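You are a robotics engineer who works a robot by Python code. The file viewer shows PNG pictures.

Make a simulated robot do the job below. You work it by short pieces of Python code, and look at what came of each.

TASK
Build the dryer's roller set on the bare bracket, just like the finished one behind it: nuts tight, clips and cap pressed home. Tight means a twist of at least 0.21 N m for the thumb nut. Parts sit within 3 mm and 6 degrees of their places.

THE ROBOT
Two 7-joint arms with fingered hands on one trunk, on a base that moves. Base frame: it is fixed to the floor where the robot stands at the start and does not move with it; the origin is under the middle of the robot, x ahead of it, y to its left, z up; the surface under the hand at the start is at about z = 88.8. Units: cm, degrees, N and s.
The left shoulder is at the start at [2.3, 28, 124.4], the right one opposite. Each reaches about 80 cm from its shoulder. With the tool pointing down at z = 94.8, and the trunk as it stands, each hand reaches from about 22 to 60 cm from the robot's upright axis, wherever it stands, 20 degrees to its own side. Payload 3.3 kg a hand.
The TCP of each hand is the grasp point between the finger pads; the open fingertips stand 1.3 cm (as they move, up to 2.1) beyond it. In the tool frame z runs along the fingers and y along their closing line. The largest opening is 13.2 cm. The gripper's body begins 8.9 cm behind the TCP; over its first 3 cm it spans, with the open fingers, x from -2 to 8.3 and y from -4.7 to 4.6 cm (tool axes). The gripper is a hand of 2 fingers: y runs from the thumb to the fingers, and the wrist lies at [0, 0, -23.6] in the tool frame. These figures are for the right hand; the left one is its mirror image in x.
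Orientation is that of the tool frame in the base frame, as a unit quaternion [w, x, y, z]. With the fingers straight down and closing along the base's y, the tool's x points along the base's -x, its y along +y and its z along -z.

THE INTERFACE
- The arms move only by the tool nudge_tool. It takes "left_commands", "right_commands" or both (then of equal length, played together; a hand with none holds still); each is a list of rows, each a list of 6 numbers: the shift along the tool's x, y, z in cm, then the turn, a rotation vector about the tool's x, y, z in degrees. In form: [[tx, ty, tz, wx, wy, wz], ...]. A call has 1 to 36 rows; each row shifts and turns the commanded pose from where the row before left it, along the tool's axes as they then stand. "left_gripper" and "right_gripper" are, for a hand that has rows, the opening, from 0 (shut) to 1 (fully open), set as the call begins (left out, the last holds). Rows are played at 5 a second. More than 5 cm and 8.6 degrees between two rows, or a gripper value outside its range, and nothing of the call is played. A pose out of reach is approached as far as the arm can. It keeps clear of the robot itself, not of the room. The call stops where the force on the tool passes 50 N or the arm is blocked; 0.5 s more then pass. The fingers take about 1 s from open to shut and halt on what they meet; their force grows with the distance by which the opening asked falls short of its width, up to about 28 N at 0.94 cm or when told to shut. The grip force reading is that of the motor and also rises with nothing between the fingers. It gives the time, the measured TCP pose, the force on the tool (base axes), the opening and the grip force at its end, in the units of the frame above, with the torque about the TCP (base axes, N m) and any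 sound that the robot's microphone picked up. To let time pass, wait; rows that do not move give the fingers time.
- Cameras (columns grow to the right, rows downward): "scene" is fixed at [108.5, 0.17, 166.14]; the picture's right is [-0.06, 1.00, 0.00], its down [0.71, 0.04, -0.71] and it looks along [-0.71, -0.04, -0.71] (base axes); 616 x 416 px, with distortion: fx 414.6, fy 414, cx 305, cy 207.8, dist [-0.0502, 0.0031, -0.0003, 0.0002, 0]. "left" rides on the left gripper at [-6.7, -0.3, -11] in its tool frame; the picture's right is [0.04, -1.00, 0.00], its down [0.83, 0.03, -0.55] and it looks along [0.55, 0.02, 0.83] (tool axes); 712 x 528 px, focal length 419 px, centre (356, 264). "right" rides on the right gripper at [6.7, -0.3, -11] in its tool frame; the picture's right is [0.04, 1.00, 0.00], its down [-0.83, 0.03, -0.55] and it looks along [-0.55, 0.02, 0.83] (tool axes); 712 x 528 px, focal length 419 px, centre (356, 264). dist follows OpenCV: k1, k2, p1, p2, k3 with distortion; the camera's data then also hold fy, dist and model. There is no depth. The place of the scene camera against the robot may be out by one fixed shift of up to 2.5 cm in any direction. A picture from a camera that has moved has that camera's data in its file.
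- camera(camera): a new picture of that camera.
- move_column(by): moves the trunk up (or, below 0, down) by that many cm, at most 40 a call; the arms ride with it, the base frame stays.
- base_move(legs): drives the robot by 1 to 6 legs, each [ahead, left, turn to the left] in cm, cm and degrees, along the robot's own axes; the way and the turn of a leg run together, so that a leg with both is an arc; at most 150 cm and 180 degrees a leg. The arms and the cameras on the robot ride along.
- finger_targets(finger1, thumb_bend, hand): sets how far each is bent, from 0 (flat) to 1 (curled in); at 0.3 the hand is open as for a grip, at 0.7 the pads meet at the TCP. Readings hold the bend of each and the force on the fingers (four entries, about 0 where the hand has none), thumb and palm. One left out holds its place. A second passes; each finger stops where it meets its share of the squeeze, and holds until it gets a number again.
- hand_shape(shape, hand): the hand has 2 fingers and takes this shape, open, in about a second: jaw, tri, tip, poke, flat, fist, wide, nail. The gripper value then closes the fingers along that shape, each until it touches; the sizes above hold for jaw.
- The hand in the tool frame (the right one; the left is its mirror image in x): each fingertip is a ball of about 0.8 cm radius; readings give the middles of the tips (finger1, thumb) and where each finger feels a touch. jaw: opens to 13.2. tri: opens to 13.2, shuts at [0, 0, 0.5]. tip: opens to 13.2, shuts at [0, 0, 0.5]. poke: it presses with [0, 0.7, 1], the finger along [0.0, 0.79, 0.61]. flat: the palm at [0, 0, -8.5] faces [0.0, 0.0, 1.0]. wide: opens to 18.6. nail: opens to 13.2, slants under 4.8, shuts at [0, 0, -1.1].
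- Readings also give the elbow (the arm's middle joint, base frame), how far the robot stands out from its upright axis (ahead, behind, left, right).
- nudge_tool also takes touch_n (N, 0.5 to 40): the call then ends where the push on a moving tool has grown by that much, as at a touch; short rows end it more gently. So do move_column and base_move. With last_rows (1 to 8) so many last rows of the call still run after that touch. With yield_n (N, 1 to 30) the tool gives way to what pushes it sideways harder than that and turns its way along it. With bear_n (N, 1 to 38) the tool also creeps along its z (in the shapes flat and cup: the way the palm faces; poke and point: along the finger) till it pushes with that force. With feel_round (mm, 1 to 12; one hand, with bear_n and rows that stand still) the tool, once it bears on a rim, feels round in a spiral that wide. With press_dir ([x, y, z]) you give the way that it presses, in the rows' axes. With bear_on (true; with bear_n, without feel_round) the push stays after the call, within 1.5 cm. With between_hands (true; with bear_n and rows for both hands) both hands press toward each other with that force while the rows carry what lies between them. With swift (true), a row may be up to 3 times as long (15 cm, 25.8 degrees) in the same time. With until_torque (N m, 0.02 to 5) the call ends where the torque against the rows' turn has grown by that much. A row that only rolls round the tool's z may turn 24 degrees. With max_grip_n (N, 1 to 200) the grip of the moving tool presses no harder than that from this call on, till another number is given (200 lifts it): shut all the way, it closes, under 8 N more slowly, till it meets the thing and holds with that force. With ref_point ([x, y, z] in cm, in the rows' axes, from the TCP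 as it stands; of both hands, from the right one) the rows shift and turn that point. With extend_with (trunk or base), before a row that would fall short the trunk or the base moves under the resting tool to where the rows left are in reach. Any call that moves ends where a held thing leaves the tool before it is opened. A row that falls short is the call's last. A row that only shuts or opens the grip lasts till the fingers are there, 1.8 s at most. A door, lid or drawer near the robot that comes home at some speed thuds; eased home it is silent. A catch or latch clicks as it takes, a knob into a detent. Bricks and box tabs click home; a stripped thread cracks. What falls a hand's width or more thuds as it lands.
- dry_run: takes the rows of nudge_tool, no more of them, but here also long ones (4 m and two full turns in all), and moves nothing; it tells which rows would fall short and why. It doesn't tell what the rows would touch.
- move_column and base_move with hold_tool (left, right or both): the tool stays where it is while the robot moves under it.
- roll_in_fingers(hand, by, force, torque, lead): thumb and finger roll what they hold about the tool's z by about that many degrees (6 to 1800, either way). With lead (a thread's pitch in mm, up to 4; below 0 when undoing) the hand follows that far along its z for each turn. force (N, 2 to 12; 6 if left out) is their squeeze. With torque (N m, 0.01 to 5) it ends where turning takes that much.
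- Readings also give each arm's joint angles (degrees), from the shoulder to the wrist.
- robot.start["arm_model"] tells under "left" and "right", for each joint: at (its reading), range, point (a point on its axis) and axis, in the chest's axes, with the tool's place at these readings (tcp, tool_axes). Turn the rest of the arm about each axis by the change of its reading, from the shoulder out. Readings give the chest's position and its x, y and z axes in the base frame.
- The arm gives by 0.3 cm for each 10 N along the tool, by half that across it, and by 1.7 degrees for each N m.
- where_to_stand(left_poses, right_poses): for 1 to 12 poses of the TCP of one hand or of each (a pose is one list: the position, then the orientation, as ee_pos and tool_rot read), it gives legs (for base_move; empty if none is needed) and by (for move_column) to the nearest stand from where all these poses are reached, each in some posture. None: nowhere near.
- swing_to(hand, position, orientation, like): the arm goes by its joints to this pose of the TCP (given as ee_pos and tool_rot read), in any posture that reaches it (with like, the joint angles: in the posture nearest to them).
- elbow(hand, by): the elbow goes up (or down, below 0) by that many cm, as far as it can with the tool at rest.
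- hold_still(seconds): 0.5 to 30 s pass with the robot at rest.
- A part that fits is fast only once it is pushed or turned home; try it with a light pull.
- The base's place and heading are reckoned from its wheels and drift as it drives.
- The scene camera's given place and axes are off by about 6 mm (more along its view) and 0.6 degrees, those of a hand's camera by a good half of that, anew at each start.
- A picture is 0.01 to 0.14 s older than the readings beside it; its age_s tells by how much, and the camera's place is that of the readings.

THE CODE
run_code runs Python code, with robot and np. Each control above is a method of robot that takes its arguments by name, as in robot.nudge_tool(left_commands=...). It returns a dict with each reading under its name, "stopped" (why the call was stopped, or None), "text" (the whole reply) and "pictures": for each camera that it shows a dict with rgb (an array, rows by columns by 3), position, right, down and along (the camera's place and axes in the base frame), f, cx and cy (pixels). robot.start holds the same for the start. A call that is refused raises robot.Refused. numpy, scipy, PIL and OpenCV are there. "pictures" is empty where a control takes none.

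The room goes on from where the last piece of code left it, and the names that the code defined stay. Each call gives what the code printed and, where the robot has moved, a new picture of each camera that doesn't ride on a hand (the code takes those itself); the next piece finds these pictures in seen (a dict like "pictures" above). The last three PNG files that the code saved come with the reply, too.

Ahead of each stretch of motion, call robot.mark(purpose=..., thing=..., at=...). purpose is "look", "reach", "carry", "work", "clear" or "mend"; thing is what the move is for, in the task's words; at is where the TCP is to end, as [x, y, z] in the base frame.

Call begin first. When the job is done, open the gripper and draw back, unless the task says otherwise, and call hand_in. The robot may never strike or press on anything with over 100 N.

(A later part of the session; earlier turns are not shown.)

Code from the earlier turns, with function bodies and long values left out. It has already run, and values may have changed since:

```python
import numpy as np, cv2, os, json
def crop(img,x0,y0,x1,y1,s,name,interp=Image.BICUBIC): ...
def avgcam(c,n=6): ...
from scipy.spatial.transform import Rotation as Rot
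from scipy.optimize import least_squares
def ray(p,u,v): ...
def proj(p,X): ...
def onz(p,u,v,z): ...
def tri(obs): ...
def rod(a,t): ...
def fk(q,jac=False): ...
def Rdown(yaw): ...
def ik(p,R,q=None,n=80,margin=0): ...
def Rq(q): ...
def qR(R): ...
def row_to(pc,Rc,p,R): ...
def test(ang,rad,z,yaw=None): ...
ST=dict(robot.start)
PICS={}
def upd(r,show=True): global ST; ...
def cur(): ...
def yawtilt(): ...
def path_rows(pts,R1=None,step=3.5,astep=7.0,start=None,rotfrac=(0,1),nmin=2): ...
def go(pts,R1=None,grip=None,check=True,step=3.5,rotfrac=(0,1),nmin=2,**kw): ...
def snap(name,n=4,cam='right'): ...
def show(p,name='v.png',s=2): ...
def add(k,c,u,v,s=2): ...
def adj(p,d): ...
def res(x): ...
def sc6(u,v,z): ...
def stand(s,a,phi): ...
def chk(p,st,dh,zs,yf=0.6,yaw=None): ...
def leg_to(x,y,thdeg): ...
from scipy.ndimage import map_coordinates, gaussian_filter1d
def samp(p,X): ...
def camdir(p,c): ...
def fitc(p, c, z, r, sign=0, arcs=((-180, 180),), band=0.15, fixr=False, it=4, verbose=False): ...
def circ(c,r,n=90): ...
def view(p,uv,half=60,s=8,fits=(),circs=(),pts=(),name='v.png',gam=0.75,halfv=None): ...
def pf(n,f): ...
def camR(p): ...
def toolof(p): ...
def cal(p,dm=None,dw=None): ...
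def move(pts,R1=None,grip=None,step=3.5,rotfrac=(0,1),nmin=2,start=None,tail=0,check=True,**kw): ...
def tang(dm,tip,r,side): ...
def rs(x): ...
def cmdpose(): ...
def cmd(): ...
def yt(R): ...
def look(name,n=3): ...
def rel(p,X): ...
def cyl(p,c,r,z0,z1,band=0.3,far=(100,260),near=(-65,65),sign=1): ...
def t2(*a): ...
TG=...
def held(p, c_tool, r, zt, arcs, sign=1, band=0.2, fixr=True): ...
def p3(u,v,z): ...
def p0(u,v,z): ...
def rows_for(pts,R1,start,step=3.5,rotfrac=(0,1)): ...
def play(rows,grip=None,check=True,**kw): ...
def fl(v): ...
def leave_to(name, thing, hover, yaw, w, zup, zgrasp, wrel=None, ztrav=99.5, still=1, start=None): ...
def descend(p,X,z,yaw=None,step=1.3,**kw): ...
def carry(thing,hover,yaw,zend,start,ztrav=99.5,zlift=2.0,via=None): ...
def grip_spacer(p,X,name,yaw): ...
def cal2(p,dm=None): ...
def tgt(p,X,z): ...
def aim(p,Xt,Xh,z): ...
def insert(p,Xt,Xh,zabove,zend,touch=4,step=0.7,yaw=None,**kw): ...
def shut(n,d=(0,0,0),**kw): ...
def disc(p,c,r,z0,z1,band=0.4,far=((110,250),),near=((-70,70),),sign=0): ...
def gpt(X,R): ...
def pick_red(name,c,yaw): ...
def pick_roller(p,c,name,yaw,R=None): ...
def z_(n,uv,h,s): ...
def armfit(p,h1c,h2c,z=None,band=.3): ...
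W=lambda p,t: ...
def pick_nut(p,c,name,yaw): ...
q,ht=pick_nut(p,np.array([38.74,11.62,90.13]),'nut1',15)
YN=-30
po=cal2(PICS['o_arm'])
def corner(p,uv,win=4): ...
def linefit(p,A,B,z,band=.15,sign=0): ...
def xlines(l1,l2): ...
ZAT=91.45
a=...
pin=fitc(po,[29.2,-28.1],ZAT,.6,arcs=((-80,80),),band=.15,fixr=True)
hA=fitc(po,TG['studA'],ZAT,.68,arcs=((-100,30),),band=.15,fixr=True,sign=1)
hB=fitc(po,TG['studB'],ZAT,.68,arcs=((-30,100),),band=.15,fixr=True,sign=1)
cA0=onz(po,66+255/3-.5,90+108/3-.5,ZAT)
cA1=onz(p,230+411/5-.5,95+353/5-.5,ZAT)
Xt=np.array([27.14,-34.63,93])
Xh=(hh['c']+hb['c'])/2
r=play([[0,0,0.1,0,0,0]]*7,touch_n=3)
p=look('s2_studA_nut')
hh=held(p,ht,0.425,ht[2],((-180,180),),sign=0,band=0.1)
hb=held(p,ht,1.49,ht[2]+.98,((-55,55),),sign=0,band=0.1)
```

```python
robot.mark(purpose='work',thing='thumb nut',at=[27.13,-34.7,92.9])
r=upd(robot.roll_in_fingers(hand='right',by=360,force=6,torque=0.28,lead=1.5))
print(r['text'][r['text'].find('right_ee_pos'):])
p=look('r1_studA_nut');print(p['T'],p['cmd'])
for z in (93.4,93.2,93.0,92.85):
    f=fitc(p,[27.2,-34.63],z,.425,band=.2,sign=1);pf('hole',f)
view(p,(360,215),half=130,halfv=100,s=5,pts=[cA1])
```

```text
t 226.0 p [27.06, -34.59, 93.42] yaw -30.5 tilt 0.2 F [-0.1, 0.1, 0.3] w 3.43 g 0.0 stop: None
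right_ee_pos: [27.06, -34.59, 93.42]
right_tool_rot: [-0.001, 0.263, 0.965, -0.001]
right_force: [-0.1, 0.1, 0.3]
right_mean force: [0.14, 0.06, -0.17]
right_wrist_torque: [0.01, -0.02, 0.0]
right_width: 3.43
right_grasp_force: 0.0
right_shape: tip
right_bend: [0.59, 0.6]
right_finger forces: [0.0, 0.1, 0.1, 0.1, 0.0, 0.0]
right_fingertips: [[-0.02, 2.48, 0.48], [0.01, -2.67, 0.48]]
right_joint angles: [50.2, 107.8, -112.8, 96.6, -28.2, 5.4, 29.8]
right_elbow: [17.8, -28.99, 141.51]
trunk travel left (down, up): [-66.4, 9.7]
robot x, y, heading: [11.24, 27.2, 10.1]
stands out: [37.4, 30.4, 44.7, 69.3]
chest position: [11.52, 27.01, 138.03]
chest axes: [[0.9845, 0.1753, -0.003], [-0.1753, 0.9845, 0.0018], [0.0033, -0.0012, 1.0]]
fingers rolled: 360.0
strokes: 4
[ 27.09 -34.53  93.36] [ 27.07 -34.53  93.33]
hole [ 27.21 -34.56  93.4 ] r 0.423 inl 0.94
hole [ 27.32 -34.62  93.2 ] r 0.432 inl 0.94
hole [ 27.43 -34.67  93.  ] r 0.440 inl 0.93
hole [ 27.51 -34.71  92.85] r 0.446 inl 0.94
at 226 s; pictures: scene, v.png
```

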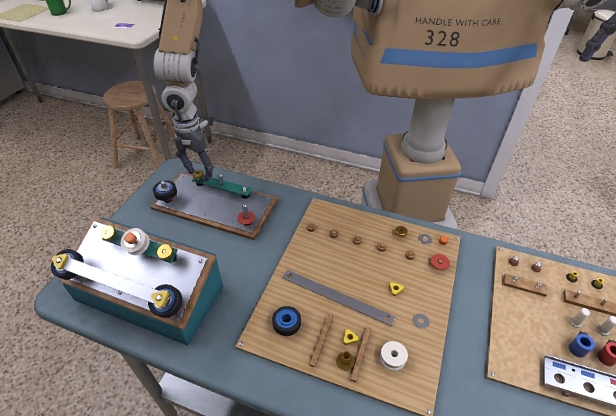

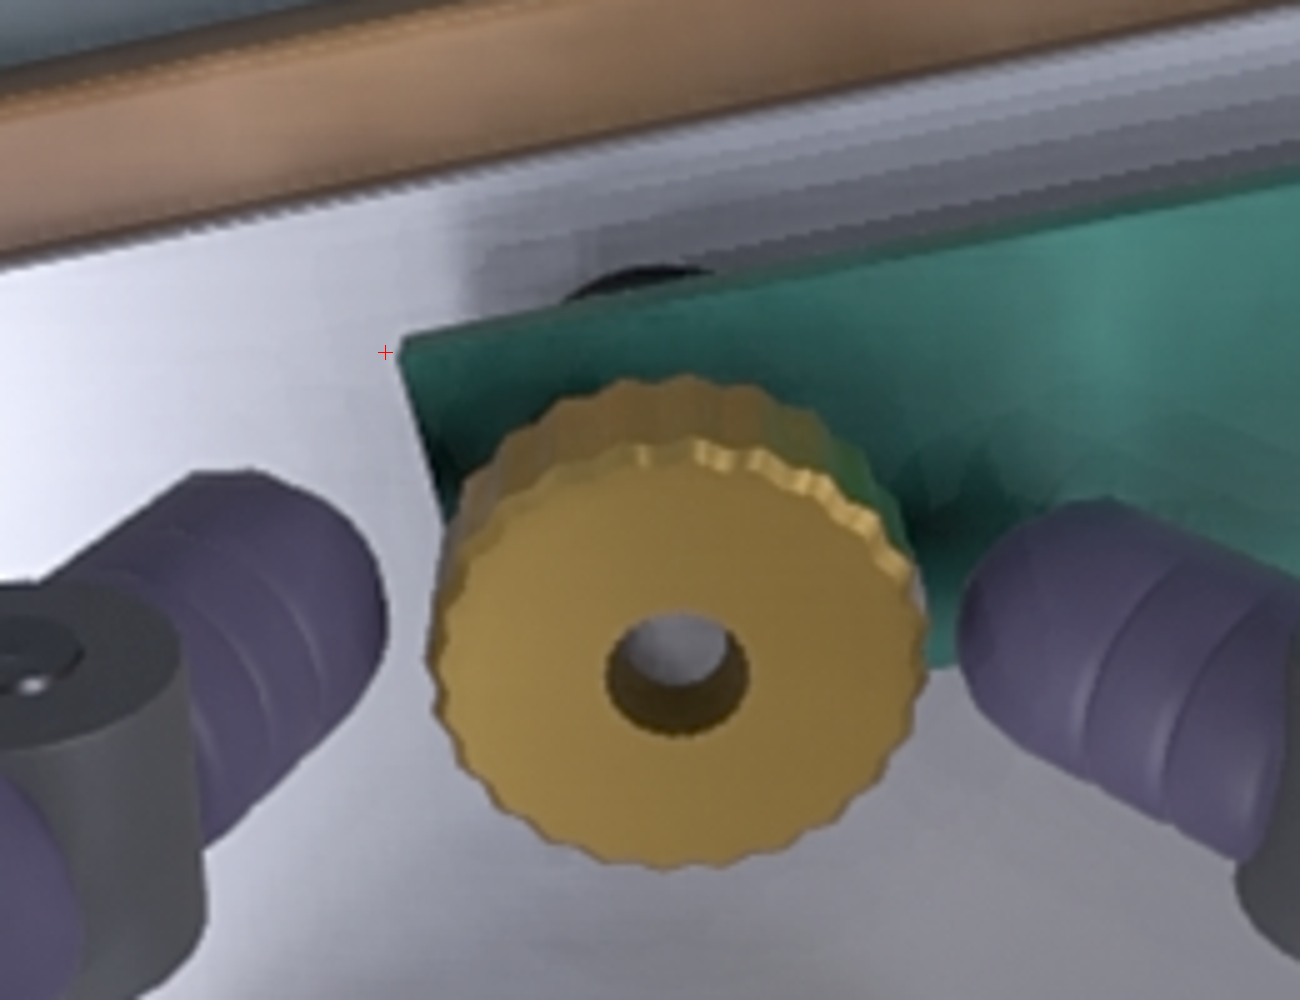

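```python
def nutfit(p,c,z):
    f=fitc(p,c,z,.425,band=.22,sign=1,arcs=((70,290),),fixr=True);g=fitc(p,f['c'],z-0.08,1.49,band=.1,arcs=((120,240),),fixr=True);return f,g
def spin(deg,shift=(0,0,0),maxa=22,**kw):
    # roll about the tool's z; shift is in the first row's axes (small), spread over the rows
    n=int(np.ceil(abs(deg)/maxa))+1;w=np.ones(n);w[0]=w[-1]=0.5;w/=w.sum();rows=[];a=0
    for k in range(n):
        d=Rot.from_euler('z',-a,degrees=True).apply(np.array(shift,float))*w[k];rows.append([float(d[0]),float(d[1]),float(d[2]),0,0,float(deg*w[k])]);a+=deg*w[k]
    return rows
zn=93.27
f,g=nutfit(p,[27.27,-34.6],zn);print(rel(p,f['c']),rel(p,g['c']));e0=rel(p,f['c'])
rows=spin(-170)
r=play(rows,grip=3.9/13.2);print(r['right_joint angles'])
p=look('r2_studA_nut');f,g=nutfit(p,[27.27,-34.6],zn);print(rel(p,f['c']),rel(p,g['c']),f['c'],p['T'],p['cmd'])
view(p,(360,235),half=130,halfv=100,s=5,fits=[f,g])
```

```text
[-0.21  0.04  0.09] [-0.2   0.03  0.17]
t 228.2 p [27.03, -34.51, 93.29] yaw 139.9 tilt 0.2 F [-0.4, 0.1, -0.4] w 3.85 g 0.0 stop: None
[24.5, 105.8, -98.3, 97.4, -16.7, 7.0, -134.2]
[-0.17  0.02  0.02] [-0.16  0.01  0.1 ] [ 26.92 -34.33  93.27] [ 27.06 -34.43  93.29] [ 27.04 -34.57  93.29]
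at 228 s; pictures: scene, v.png
```

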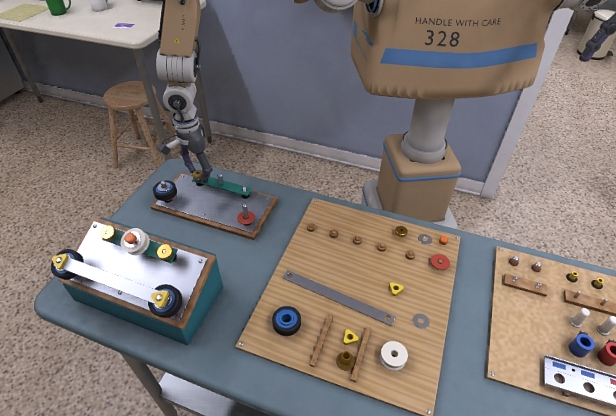

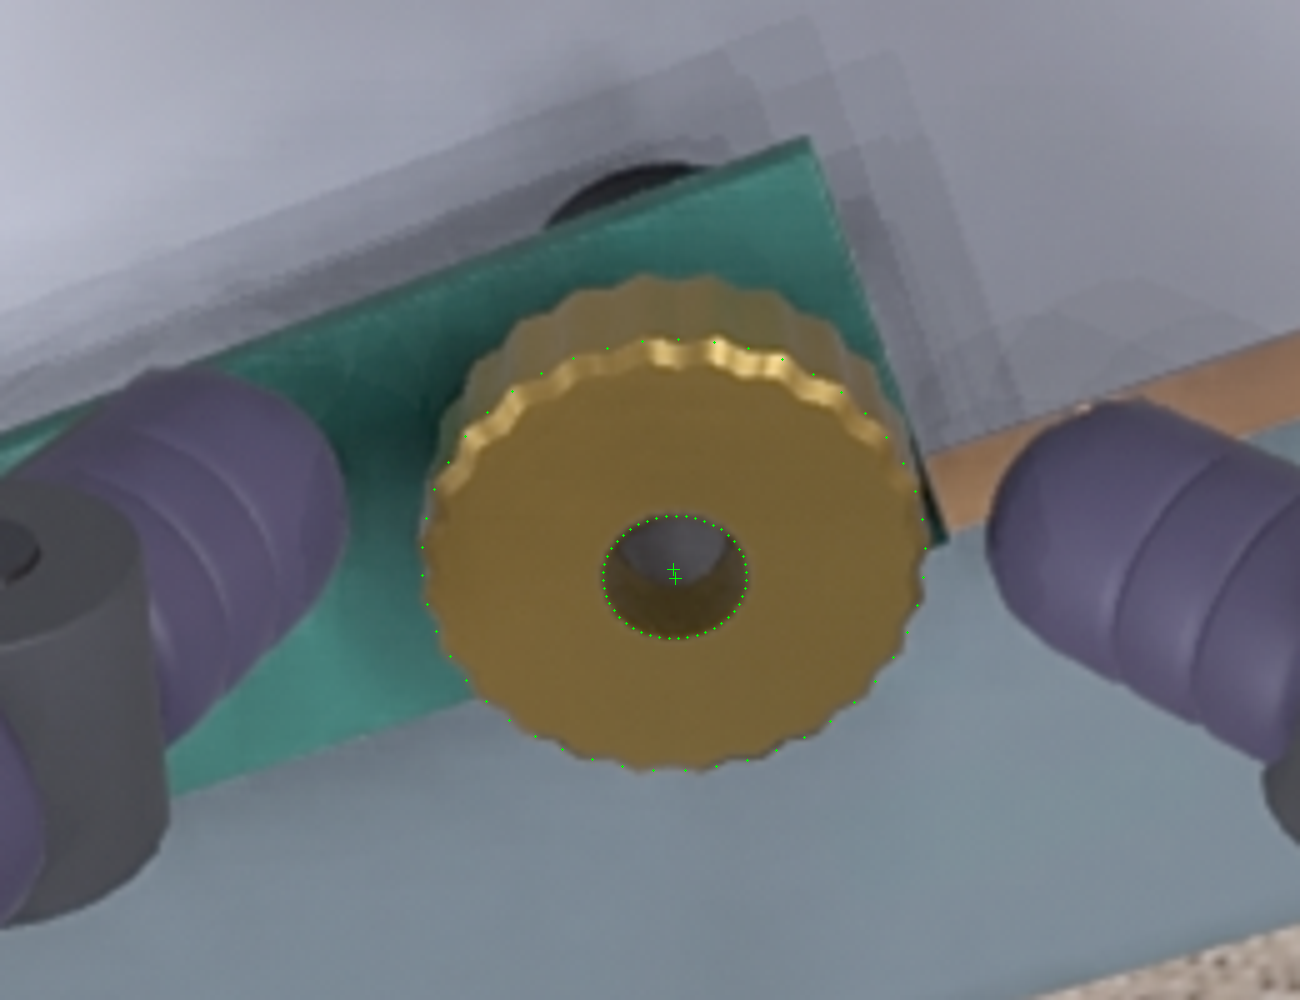

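```python
GX=-0.1
def tz(r=None): return np.round(np.array((r or ST)['right_wrist_torque']),3)
shut(8);print(tz(),ST['right_force'])
r=play(spin(280,(0,0,0.11)),until_torque=0.12);print(tz(),r['right_joint angles'],r['right_fingertips'],r.get('right_touch'),[k for k in r if 'sound' in k])
p=look('r3_studA_nut');f,g=nutfit(p,W(p,[-.15,0,0]),p['T'][2]);print(rel(p,f['c']),rel(p,g['c']),f['c'],p['T'],p['cmd'])
view(p,(360,235),half=130,halfv=100,s=5,fits=[f,g])
```

```text
t 229.4 p [27.03, -34.5, 93.27] yaw 139.5 tilt 0.3 F [-0.1, -0.2, -0.1] w 2.53 g 7.7 stop: None
[[0.05, 1.96, 0.46], [0.0, -2.15, 0.54]] [[0.13, 1.53, 0.54], [-0.04, -1.53, 0.5]]
[-0.02 -0.01 -0.05] [-0.1, -0.2, -0.1]
t 232.7 p [27.1, -34.66, 93.25] yaw -140.6 tilt 0.3 F [1.4, -0.5, -0.7] w 2.53 g 8.0 stop: None
[ 0.03 -0.03  0.02] [69.7, 111.0, -122.2, 95.7, -38.3, 2.4, 134.4] [[0.05, 1.96, 0.46], [-0.06, -2.04, 0.35]] [[0.13, 1.5, 0.5], [-0.09, -1.4, 0.39]] []
[-0.09  0.03  0.  ] [-0.06  0.07  0.08] [ 26.95 -34.63  93.17] [ 27.   -34.55  93.17] [ 27.08 -34.61  93.18]
at 233 s; pictures: scene, v.png
```

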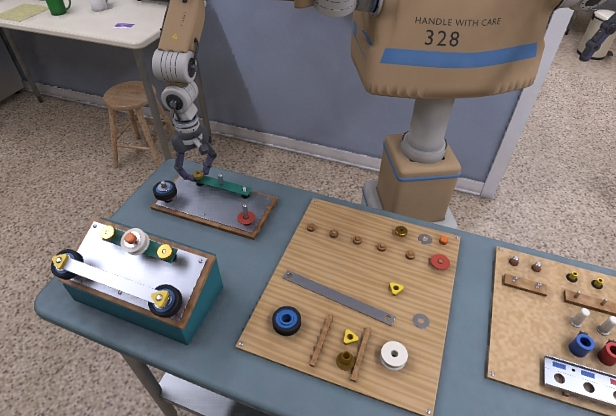

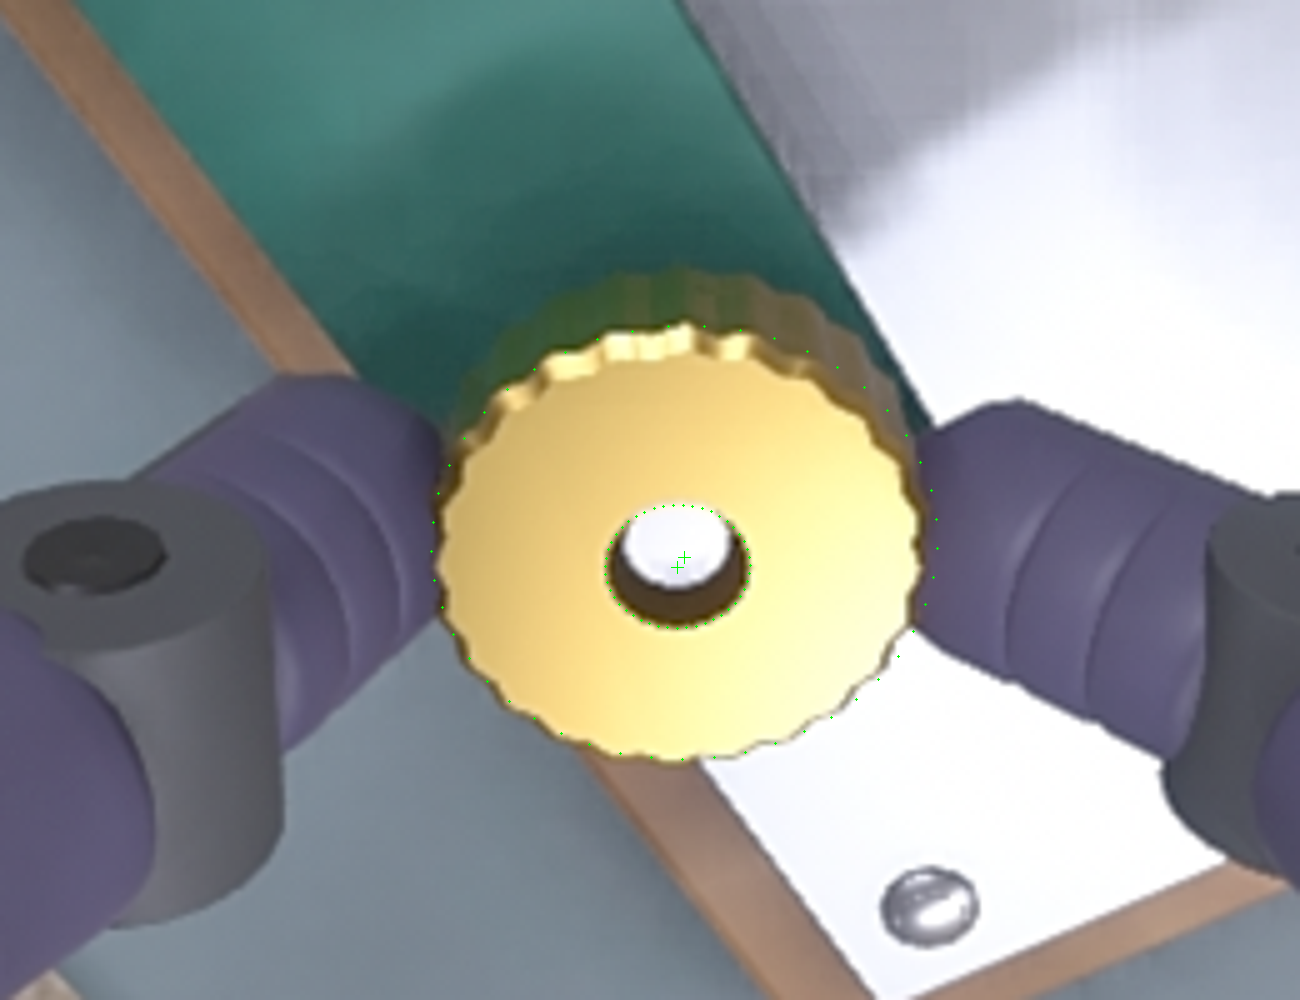

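```python
def stroke(deg=290,back=None,pitch=0.19,ut=0.12,grip=8,maxa=22):
    play([[0]*6]+spin(-(deg if back is None else back)),grip=3.8/13.2);shut(grip);t0=tz()
    r=play(spin(deg,(0,0,pitch*deg/360),maxa=maxa),until_torque=ut);print('torque',t0,tz(),r['right_joint angles'][-1],r['right_fingertips']);return r
r=stroke(290,back=285)
p=look('r4_studA_nut');f,g=nutfit(p,W(p,[-.12,0,0]),p['T'][2]);print(rel(p,f['c']),f['c'],p['T'],p['cmd'])
view(p,(360,235),half=130,halfv=100,s=5,fits=[f,g])
```

```text
t 236.9 p [27.16, -34.64, 93.18] yaw 144.7 tilt 0.1 F [-0.1, 0.3, -0.1] w 3.81 g 0.1 stop: None
t 238.2 p [27.14, -34.61, 93.17] yaw 144.6 tilt 0.1 F [1.8, -0.4, 1.6] w 2.42 g 7.8 stop: None
[[0.03, 2.04, 0.42], [0.05, -2.11, 0.51]] [[-0.15, 1.38, 0.55], [0.08, -1.56, 0.52]]
t 241.6 p [27.01, -34.41, 93.11] yaw -145.7 tilt 0.1 F [0.8, 0.1, 0.0] w 2.38 g 7.8 stop: None
torque [0.04 0.   0.05] [-0.03 -0.04  0.02] 139.5 [[0.03, 2.04, 0.42], [-0.03, -1.97, 0.44]]
[-0.18  0.04 -0.  ] [ 26.9  -34.65  93.01] [ 27.02 -34.52  93.01] [ 27.03 -34.56  93.05]
at 242 s; pictures: scene, v.png
```

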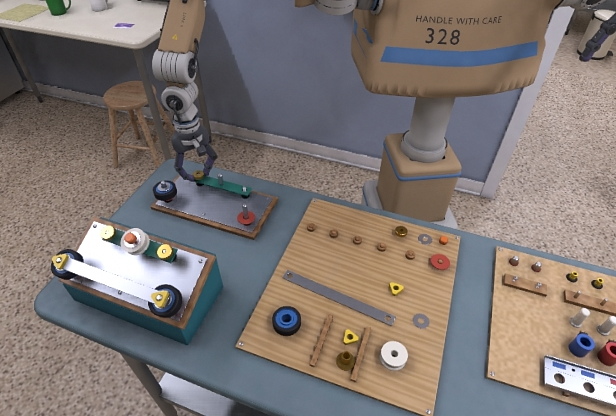

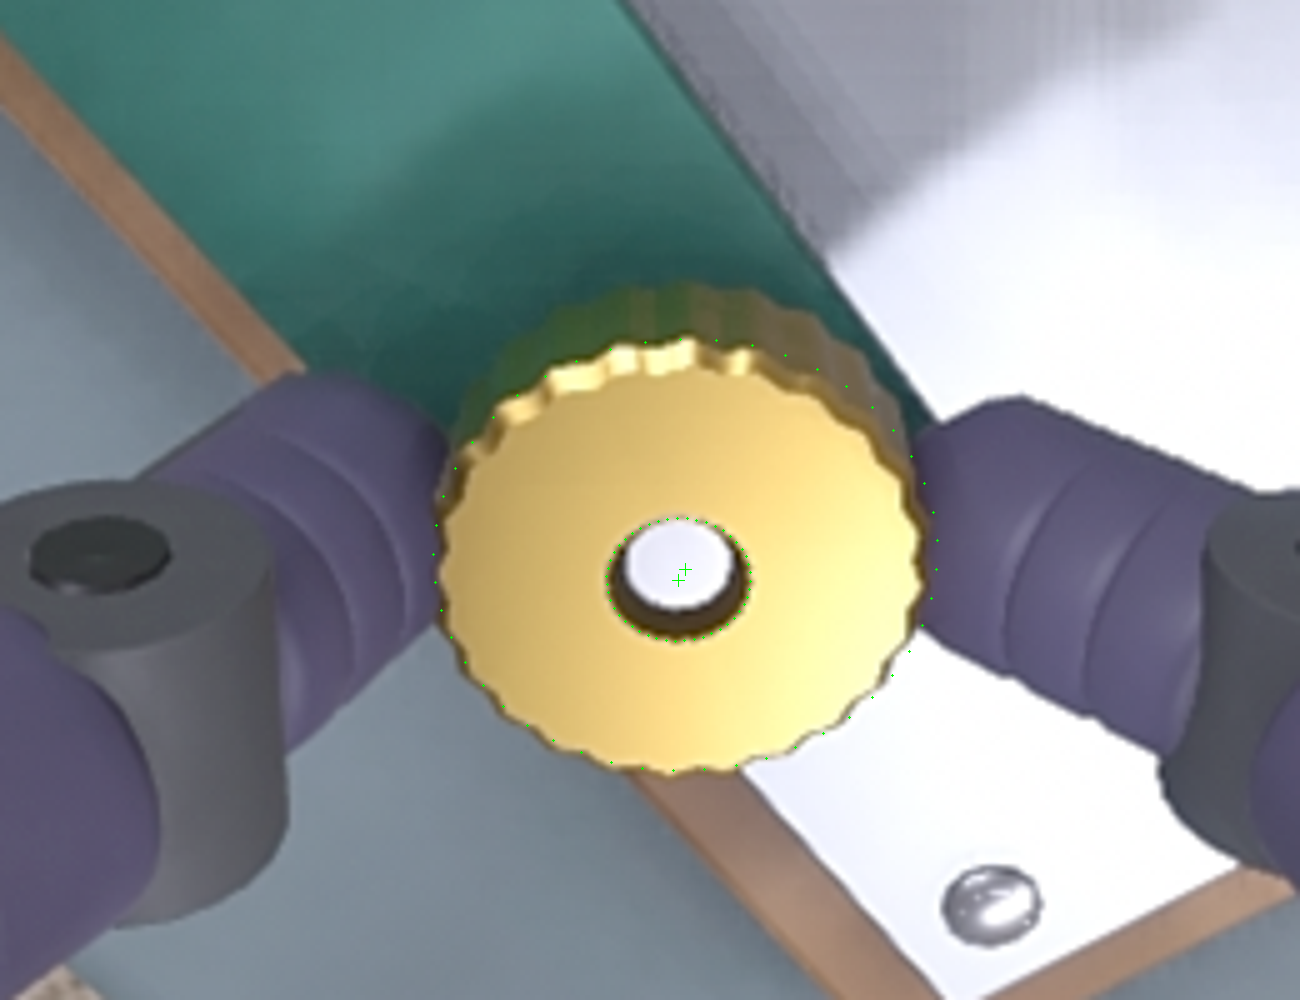

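```python
r=stroke(290,pitch=0.10)
p=look('r5_studA_nut');f,g=nutfit(p,W(p,[-.12,0,0]),p['T'][2]);print(rel(p,f['c']),f['c'],p['T'],p['cmd'])
view(p,(360,235),half=130,halfv=100,s=5,fits=[f,g])
```

```text
t 245.9 p [27.06, -34.43, 93.08] yaw 144.5 tilt 0.0 F [0.1, 0.3, 0.2] w 3.77 g 0.0 stop: None
t 247.2 p [27.22, -34.56, 92.97] yaw 144.3 tilt 0.2 F [-0.8, -0.2, -0.9] w 2.52 g 7.6 stop: None
[[-0.02, 1.96, 0.54], [-0.05, -2.07, 0.48]] [[0.09, 1.47, 0.45], [0.01, -1.63, 0.51]]
t 250.9 p [27.12, -34.57, 92.81] yaw -143.3 tilt 0.1 F [-0.9, -1.9, 1.0] w 2.56 g 7.8 stop: stopped in row 15 (right hand): the torque grew by the amount asked; the commanded pose is now the measured one
torque [ 0.04  0.01 -0.04] [-0.03  0.02 -0.03] 138.0 [[-0.03, 2.08, 0.5], [0.03, -1.99, 0.46]]
[-0.2   0.03  0.  ] [ 26.93 -34.74  92.96] [ 27.07 -34.6   92.96] [ 27.16 -34.52  92.97]
at 251 s; pictures: scene, v.png
```

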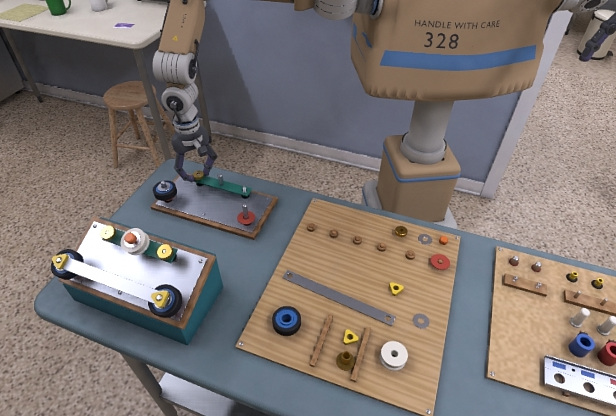

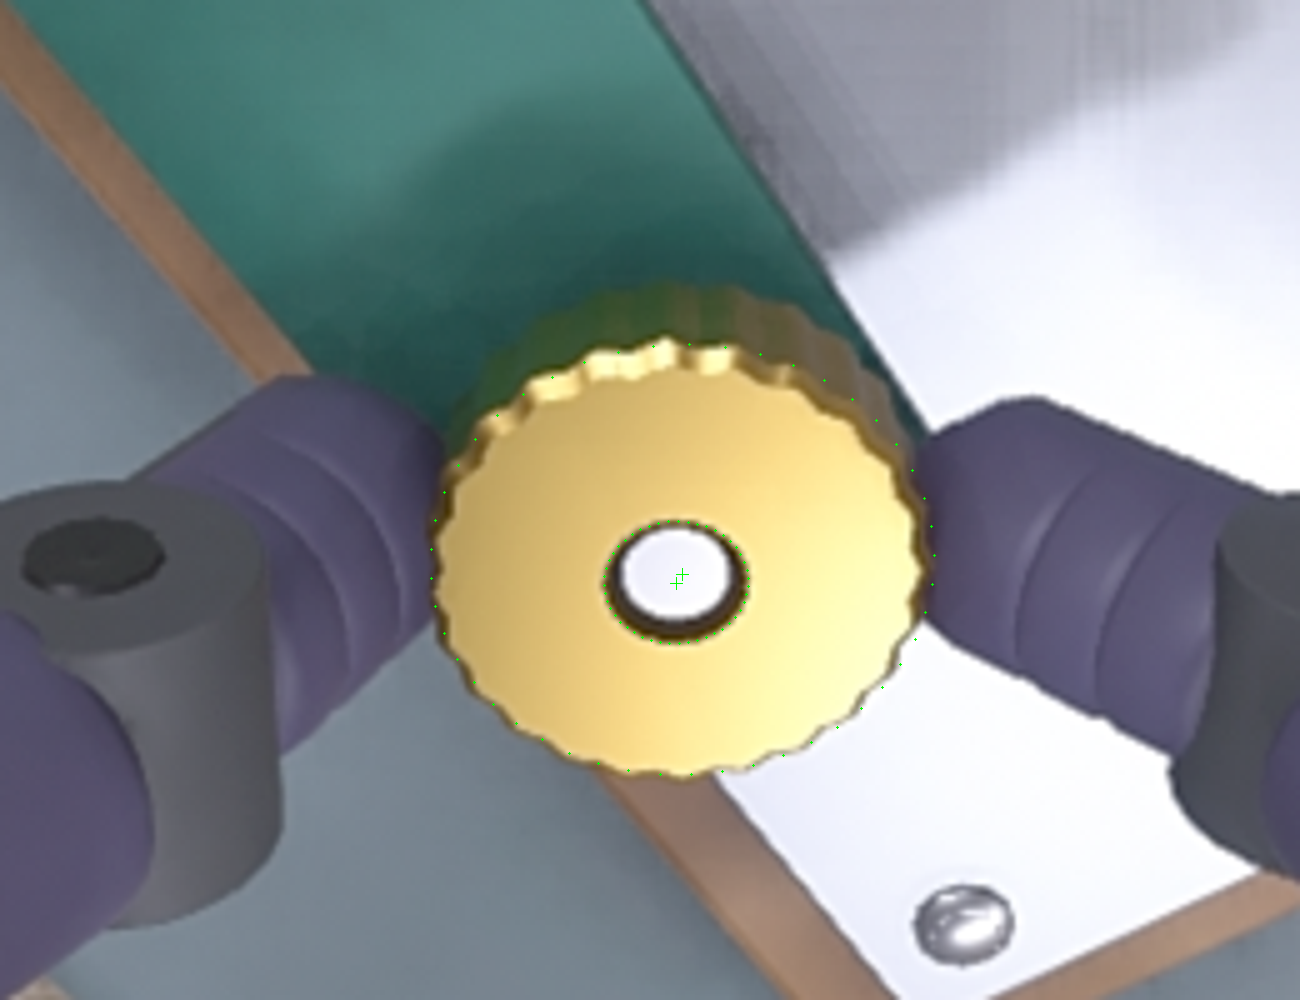

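```python
play([[0]*6]+spin(-150),grip=3.8/13.2);r=shut(24);print(tz())
p=look('r6_studA_nut');view(p,(360,235),half=130,halfv=100,s=4,name='a.png')
r=play([[0,0,0.0,0,0,4.0]]*30,until_torque=0.3);print(tz(),r['right_joint angles'],r['right_fingertips'],r.get('right_touch'),r['right_finger forces']);print(r['text'][-250:])
p=look('r7_studA_nut');view(p,(360,235),half=130,halfv=100,s=4)
```

```text
t 253.9 p [27.1, -34.43, 92.97] yaw 7.0 tilt 0.2 F [-0.9, 0.1, 3.6] w 3.94 g 0.1 stop: None
t 255.7 p [27.13, -34.42, 92.79] yaw 6.8 tilt 0.0 F [0.1, 1.2, 1.1] w 2.64 g 23.6 stop: None
[[-0.05, 1.7, 0.4], [0.0, -2.11, 0.35]] [[0.1, 1.34, 0.52], [0.05, -1.54, 0.41]]
[ 0.07 -0.01 -0.05]
t 262.0 p [27.24, -34.64, 92.86] yaw -113.1 tilt 0.3 F [1.8, -2.2, 0.9] w 2.57 g 23.8 stop: None
[-0.02 -0.05 -0.01] [62.5, 109.5, -119.1, 96.0, -34.2, 3.5, 109.2] [[-0.04, 1.76, 0.38], [0.0, -2.11, 0.35]] [[0.01, 1.31, 0.39], [0.0, -1.57, 0.44]] [23.5, 0.0, 0.0, 0.0, 20.7, 0.0]
runk travel left (down, up): [-65.6, 10.5]
robot x, y, heading: [11.24, 27.2, 10.1]
stands out: [37.3, 30.4, 44.6, 67.9]
chest position: [11.53, 26.96, 137.69]
chest axes: [[0.9845, 0.1753, -0.0031], [-0.1753, 0.9845, 0.0023], [0.0035, -0.0017, 1.0]]
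at 262 s; pictures: scene, a.png, v.png
```

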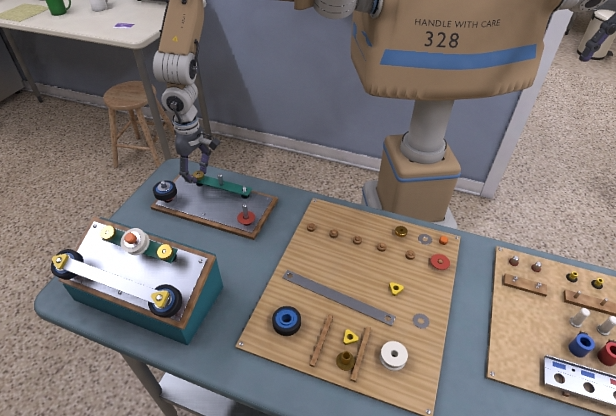

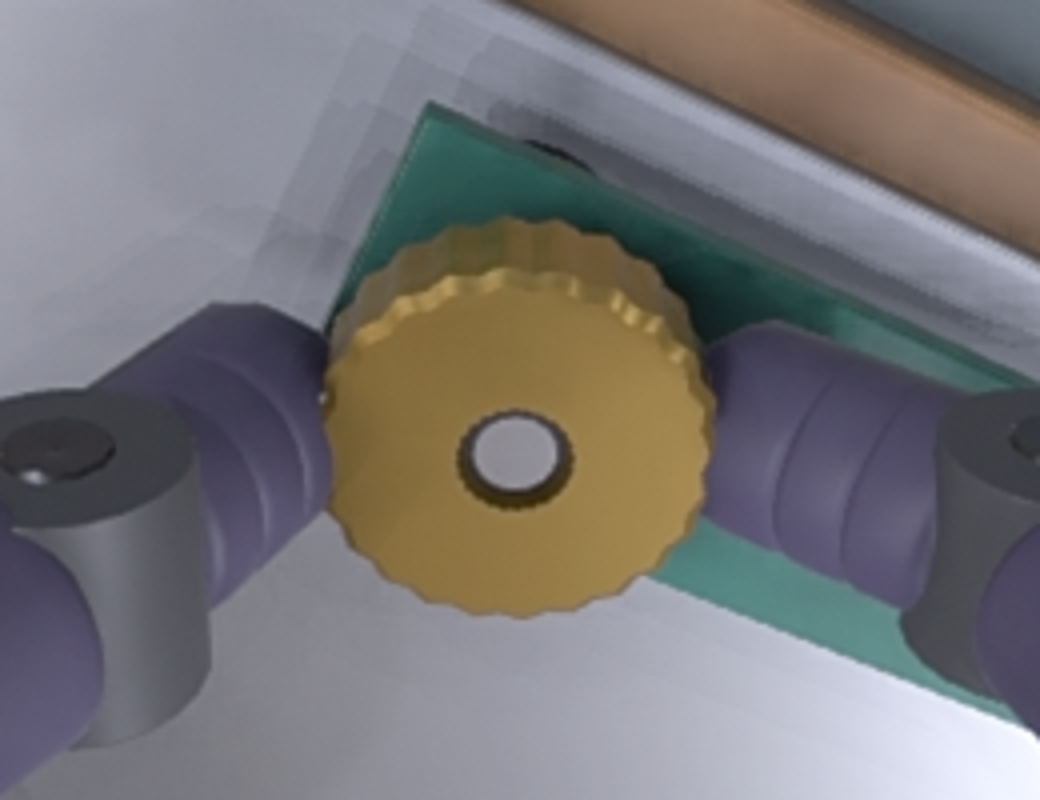

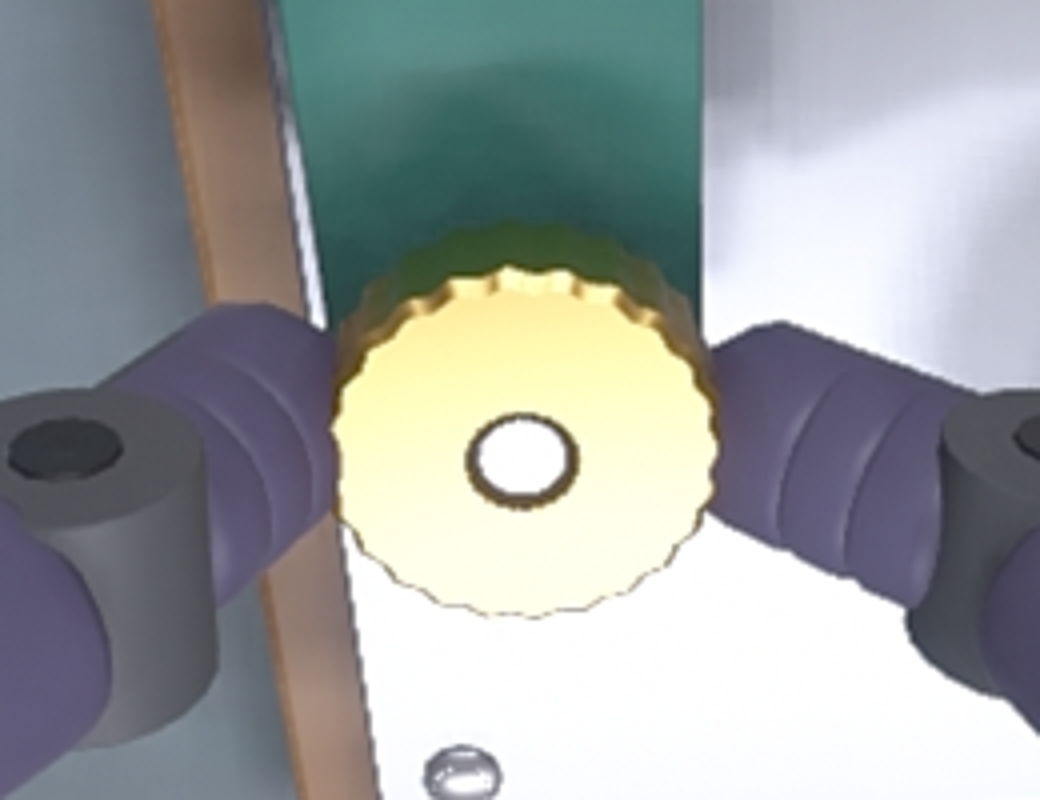

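```python
r=play([[0,0,0.0,0,0,5.0]]*11,until_torque=0.3);print(tz(),r['right_joint angles'],r['right_finger forces'])
if r['stopped'] is None:
    play([[0,0,-0.1,0,0,0]]+spin(-290,(0,0,-0.05)),grip=3.8/13.2);shut(24);print(tz())
    r=play([[0,0,0.0015,0,0,6.0]]*30,until_torque=0.3);print(tz(),r['right_joint angles'],r['right_finger forces'])
print(r['text'][-200:])
p=look('r8_studA_nut');print(p['T'],p['cmd']);view(p,(360,235),half=130,halfv=100,s=4)
```

```text
t 266.0 p [28.13, -34.32, 92.95] yaw -167.5 tilt 1.7 F [18.1, 2.8, -0.7] w 2.27 g 24.1 stop: None
[-0.16 -0.28  0.24] [71.0, 111.5, -122.7, 96.2, -37.4, 2.0, 161.1] [22.7, 0.0, 0.0, 0.1, 16.9, 0.1]
t 270.8 p [27.24, -34.45, 93.1] yaw 121.8 tilt 0.1 F [0.0, -0.1, 0.1] w 3.72 g 0.2 stop: None
t 271.9 p [27.19, -34.48, 93.09] yaw 121.6 tilt 0.3 F [1.4, 0.1, 0.7] w 2.47 g 23.9 stop: None
[[-0.05, 2.21, 0.66], [0.0, -1.95, 0.37]] [[-0.22, 2.23, 1.53], [-0.1, -1.43, 0.44]]
[-0.15  0.18 -0.08]
t 281.8 p [28.96, -35.33, 93.2] yaw -45.5 tilt 2.8 F [5.6, -3.8, 0.2] w 0.0 g 24.2 stop: stopped in row 29 (right hand): the held thing left the tool; the commanded pose is now the measured one
[ 0.01 -0.02  0.  ] [48.0, 106.8, -110.9, 95.2, -25.5, 5.2, 45.8] [0.0, 0.0, 0.1, 0.1, 0.0, 0.1]
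7.99]
chest axes: [[0.9847, 0.1745, -0.0031], [-0.1745, 0.9847, 0.002], [0.0034, -0.0014, 1.0]]
stopped in row 29 (right hand): the held thing left the tool; the commanded pose is now the measured one
[ 28.89 -35.44  93.29] [ 28.86 -35.36  93.21]
at 282 s; pictures: scene, v.png
```

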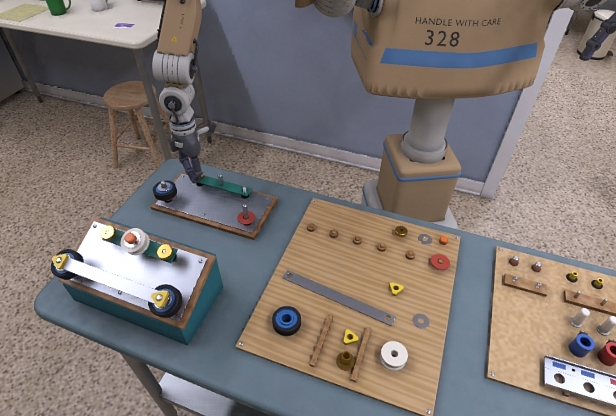

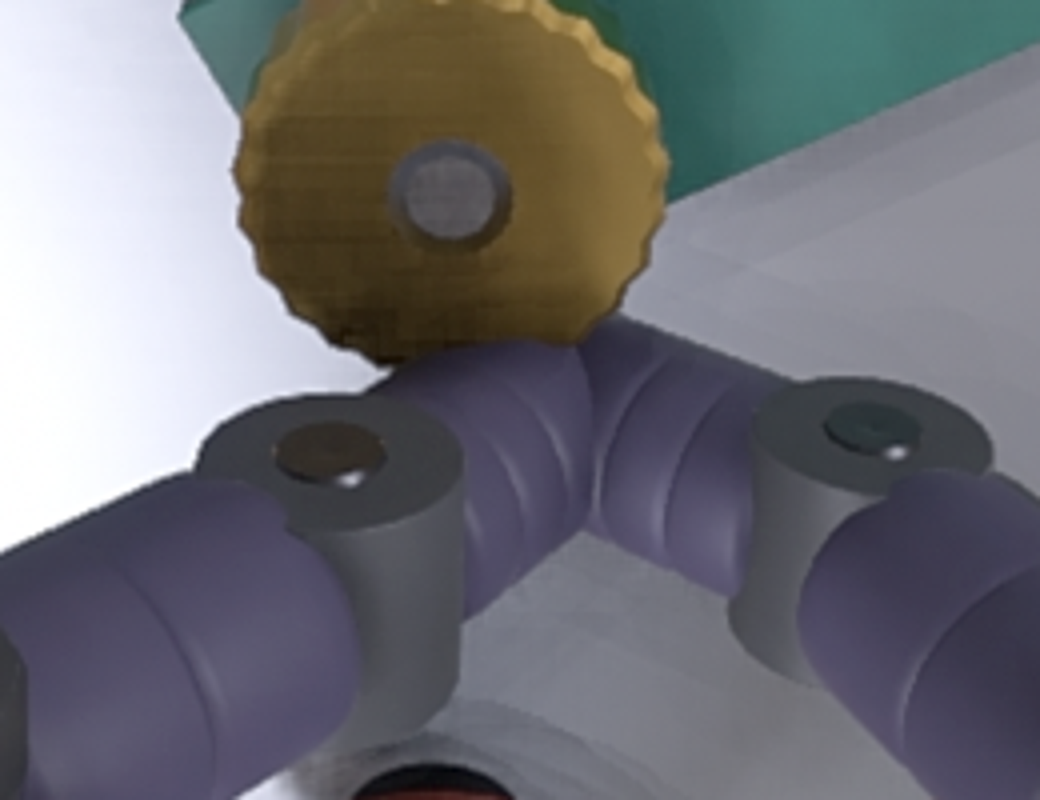

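```python
c,R=p['cmd'],p['cmdR'];cn=np.array([27.08,-34.55,93.05])
robot.mark(purpose='mend',thing='thumb nut',at=fl(cn))
u=(cn-c);u[2]=0;u/=np.linalg.norm(u)
rows=[row_to(c,R,c-0.25*u,R),[0]*6]+rows_for([cn],Rdown(-80),(c-0.25*u,R),step=0.6)
r=play(rows,grip=4.2/13.2)
p=look('r9_studA_nut');f,g=nutfit(p,cn,93.05);print(rel(p,f['c']),rel(p,g['c']),f['c'],p['T'],p['cmd'],r['right_fingertips'])
view(p,(360,235),half=130,halfv=100,s=5,fits=[f,g])
```

```text
t 283.9 p [27.08, -34.52, 93.06] yaw -80.2 tilt 0.1 F [0.5, 0.2, 0.2] w 4.26 g 0.1 stop: None
[-0.14  0.09  0.04] [-0.14  0.1   0.12] [ 27.13 -34.78  93.05] [ 27.02 -34.65  93.09] [ 27.1  -34.47  93.12] [[-0.07, 2.74, 0.52], [-0.03, -3.04, 0.52]]
at 284 s; pictures: scene, v.png
```

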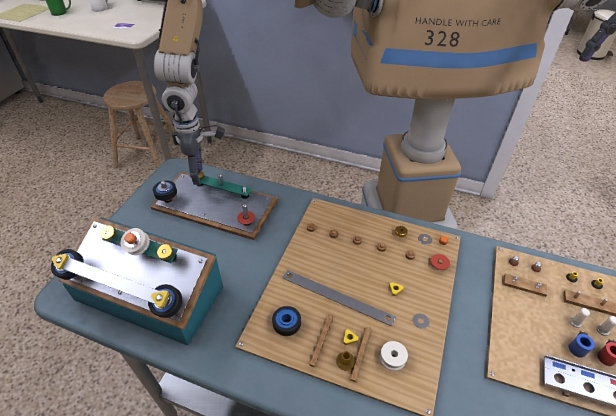

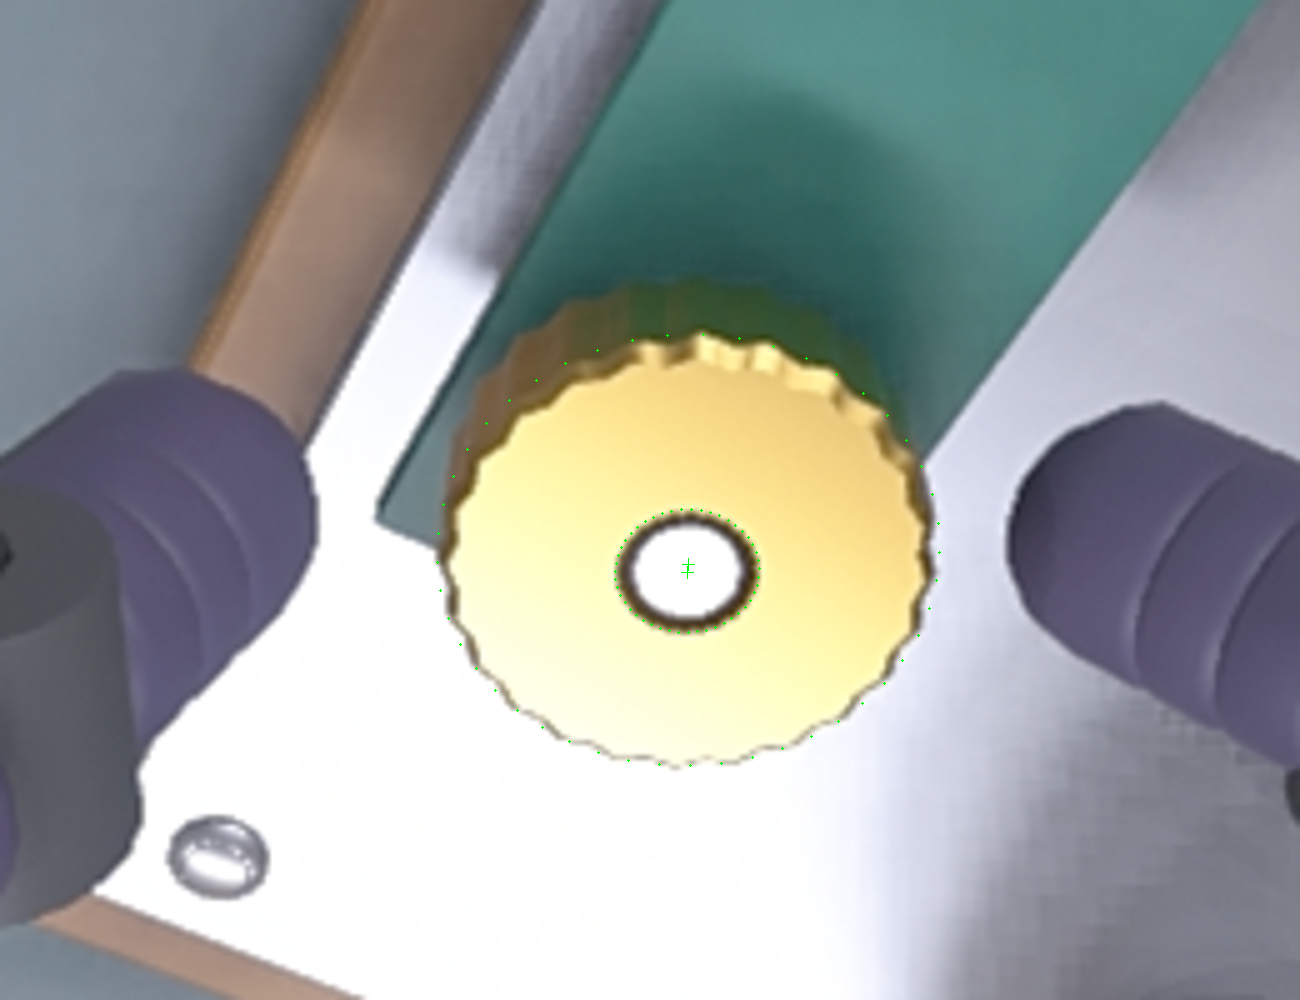

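```python
def knurl(p,c,z):
    # phase of the knurl (degrees, base frame, modulo one tooth) from the far rim
    a0=camdir(p,c);A=np.radians(a0+np.arange(125,235,1.0));U=np.stack([np.cos(A),np.sin(A)],1);t=np.arange(1.33,1.62,0.005)
    X=np.concatenate([np.array(c[:2])+U[:,None,:]*t[None,:,None],np.full((len(A),len(t),1),z)],2);I=samp(p,X)
    b=I[:,:,2]-I[:,:,0]*0.8; w=np.clip((b-b[:,:8].mean(1,keepdims=True))/(b[:,-8:].mean(1,keepdims=True)-b[:,:8].mean(1,keepdims=True)+1e-6),0,1)
    rr=t[-1]-w.sum(1)*0.005;rr=rr-gaussian_filter1d(rr,9)
    s=(rr*np.exp(1j*24*A)).sum();return np.degrees(np.angle(s))/24,abs(s)/len(A)
print('knurl',knurl(p,f['c'],92.97))
robot.mark(purpose='work',thing='thumb nut',at=fl(cn))
r=shut(200);print(tz(),r['right_finger forces'])
for k in range(3):
    r=play([[0,0,0,0,0,2.0]]*3,until_torque=0.3);print('  torque',tz(),r['right_finger forces'],r.get('right_touch'))
    p=look('t%d_studA_nut'%k,2);f,g=nutfit(p,W(p,[-.14,0,0]),93.05);print('  ',rel(p,f['c']),'knurl',knurl(p,f['c'],92.97),yt(p['TR'])[0],yt(p['cmdR'])[0])
    if r['stopped'] or tz()[2]>0.27 or np.linalg.norm(r['right_force'][:2])>8:break
view(p,(360,235),half=130,halfv=100,s=5,fits=[f,g])
```

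```text
knurl (np.float64(-4.941972532498039), np.float64(0.008517722893082207))
t 285.2 p [27.03, -34.56, 93.01] yaw -79.9 tilt 0.3 F [-1.0, -0.2, 0.4] w 2.62 g 28.1 stop: None
[[-0.02, 2.06, 0.42], [0.0, -1.89, 0.42]] [[-0.15, 1.59, 0.39], [0.11, -1.42, 0.38]]
[0.01 0.05 0.08] [24.0, 0.0, 0.1, 0.1, 24.4, 0.1]
t 286.2 p [27.01, -34.31, 93.0] yaw -85.8 tilt 0.5 F [0.2, 4.0, 0.1] w 2.61 g 28.3 stop: None
  torque [-0.03  0.04  0.03] [23.8, 0.0, 0.0, 0.0, 23.8, 0.0] [[-0.1, 1.47, 0.41], [-0.18, -1.48, 0.43]]
   [-0.36  0.07 -0.  ] knurl (np.float64(-5.36175296631347), np.float64(0.009621709090207434)) -85.80061517015479 -86.0096407890204
t 287.3 p [27.13, -34.31, 93.11] yaw -91.8 tilt 0.3 F [-0.6, 6.9, 0.1] w 2.63 g 28.1 stop: None
  torque [ 0.04 -0.02  0.14] [24.9, 0.0, 0.0, 0.1, 24.1, 0.1] [[-0.19, 1.5, 0.37], [-0.15, -1.38, 0.33]]
   [-0.42  0.04 -0.03] knurl (np.float64(-5.394876225352871), np.float64(0.009562287335187002)) -91.64220503407226 -91.95765964605467
t 288.2 p [27.12, -34.25, 93.0] yaw -97.2 tilt 0.5 F [0.6, 9.3, -0.5] w 2.58 g 27.6 stop: None
  torque [0.06 0.   0.26] [26.8, 0.0, 0.0, 0.1, 24.2, 0.0] [[-0.22, 1.48, 0.4], [-0.11, -1.38, 0.38]]
   [-0.5   0.03 -0.04] knurl (np.float64(-5.96007015863039), np.float64(0.009608795654294488)) -97.1353422894995 -97.99845023205387
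at 288 s; pictures: scene, v.png
```

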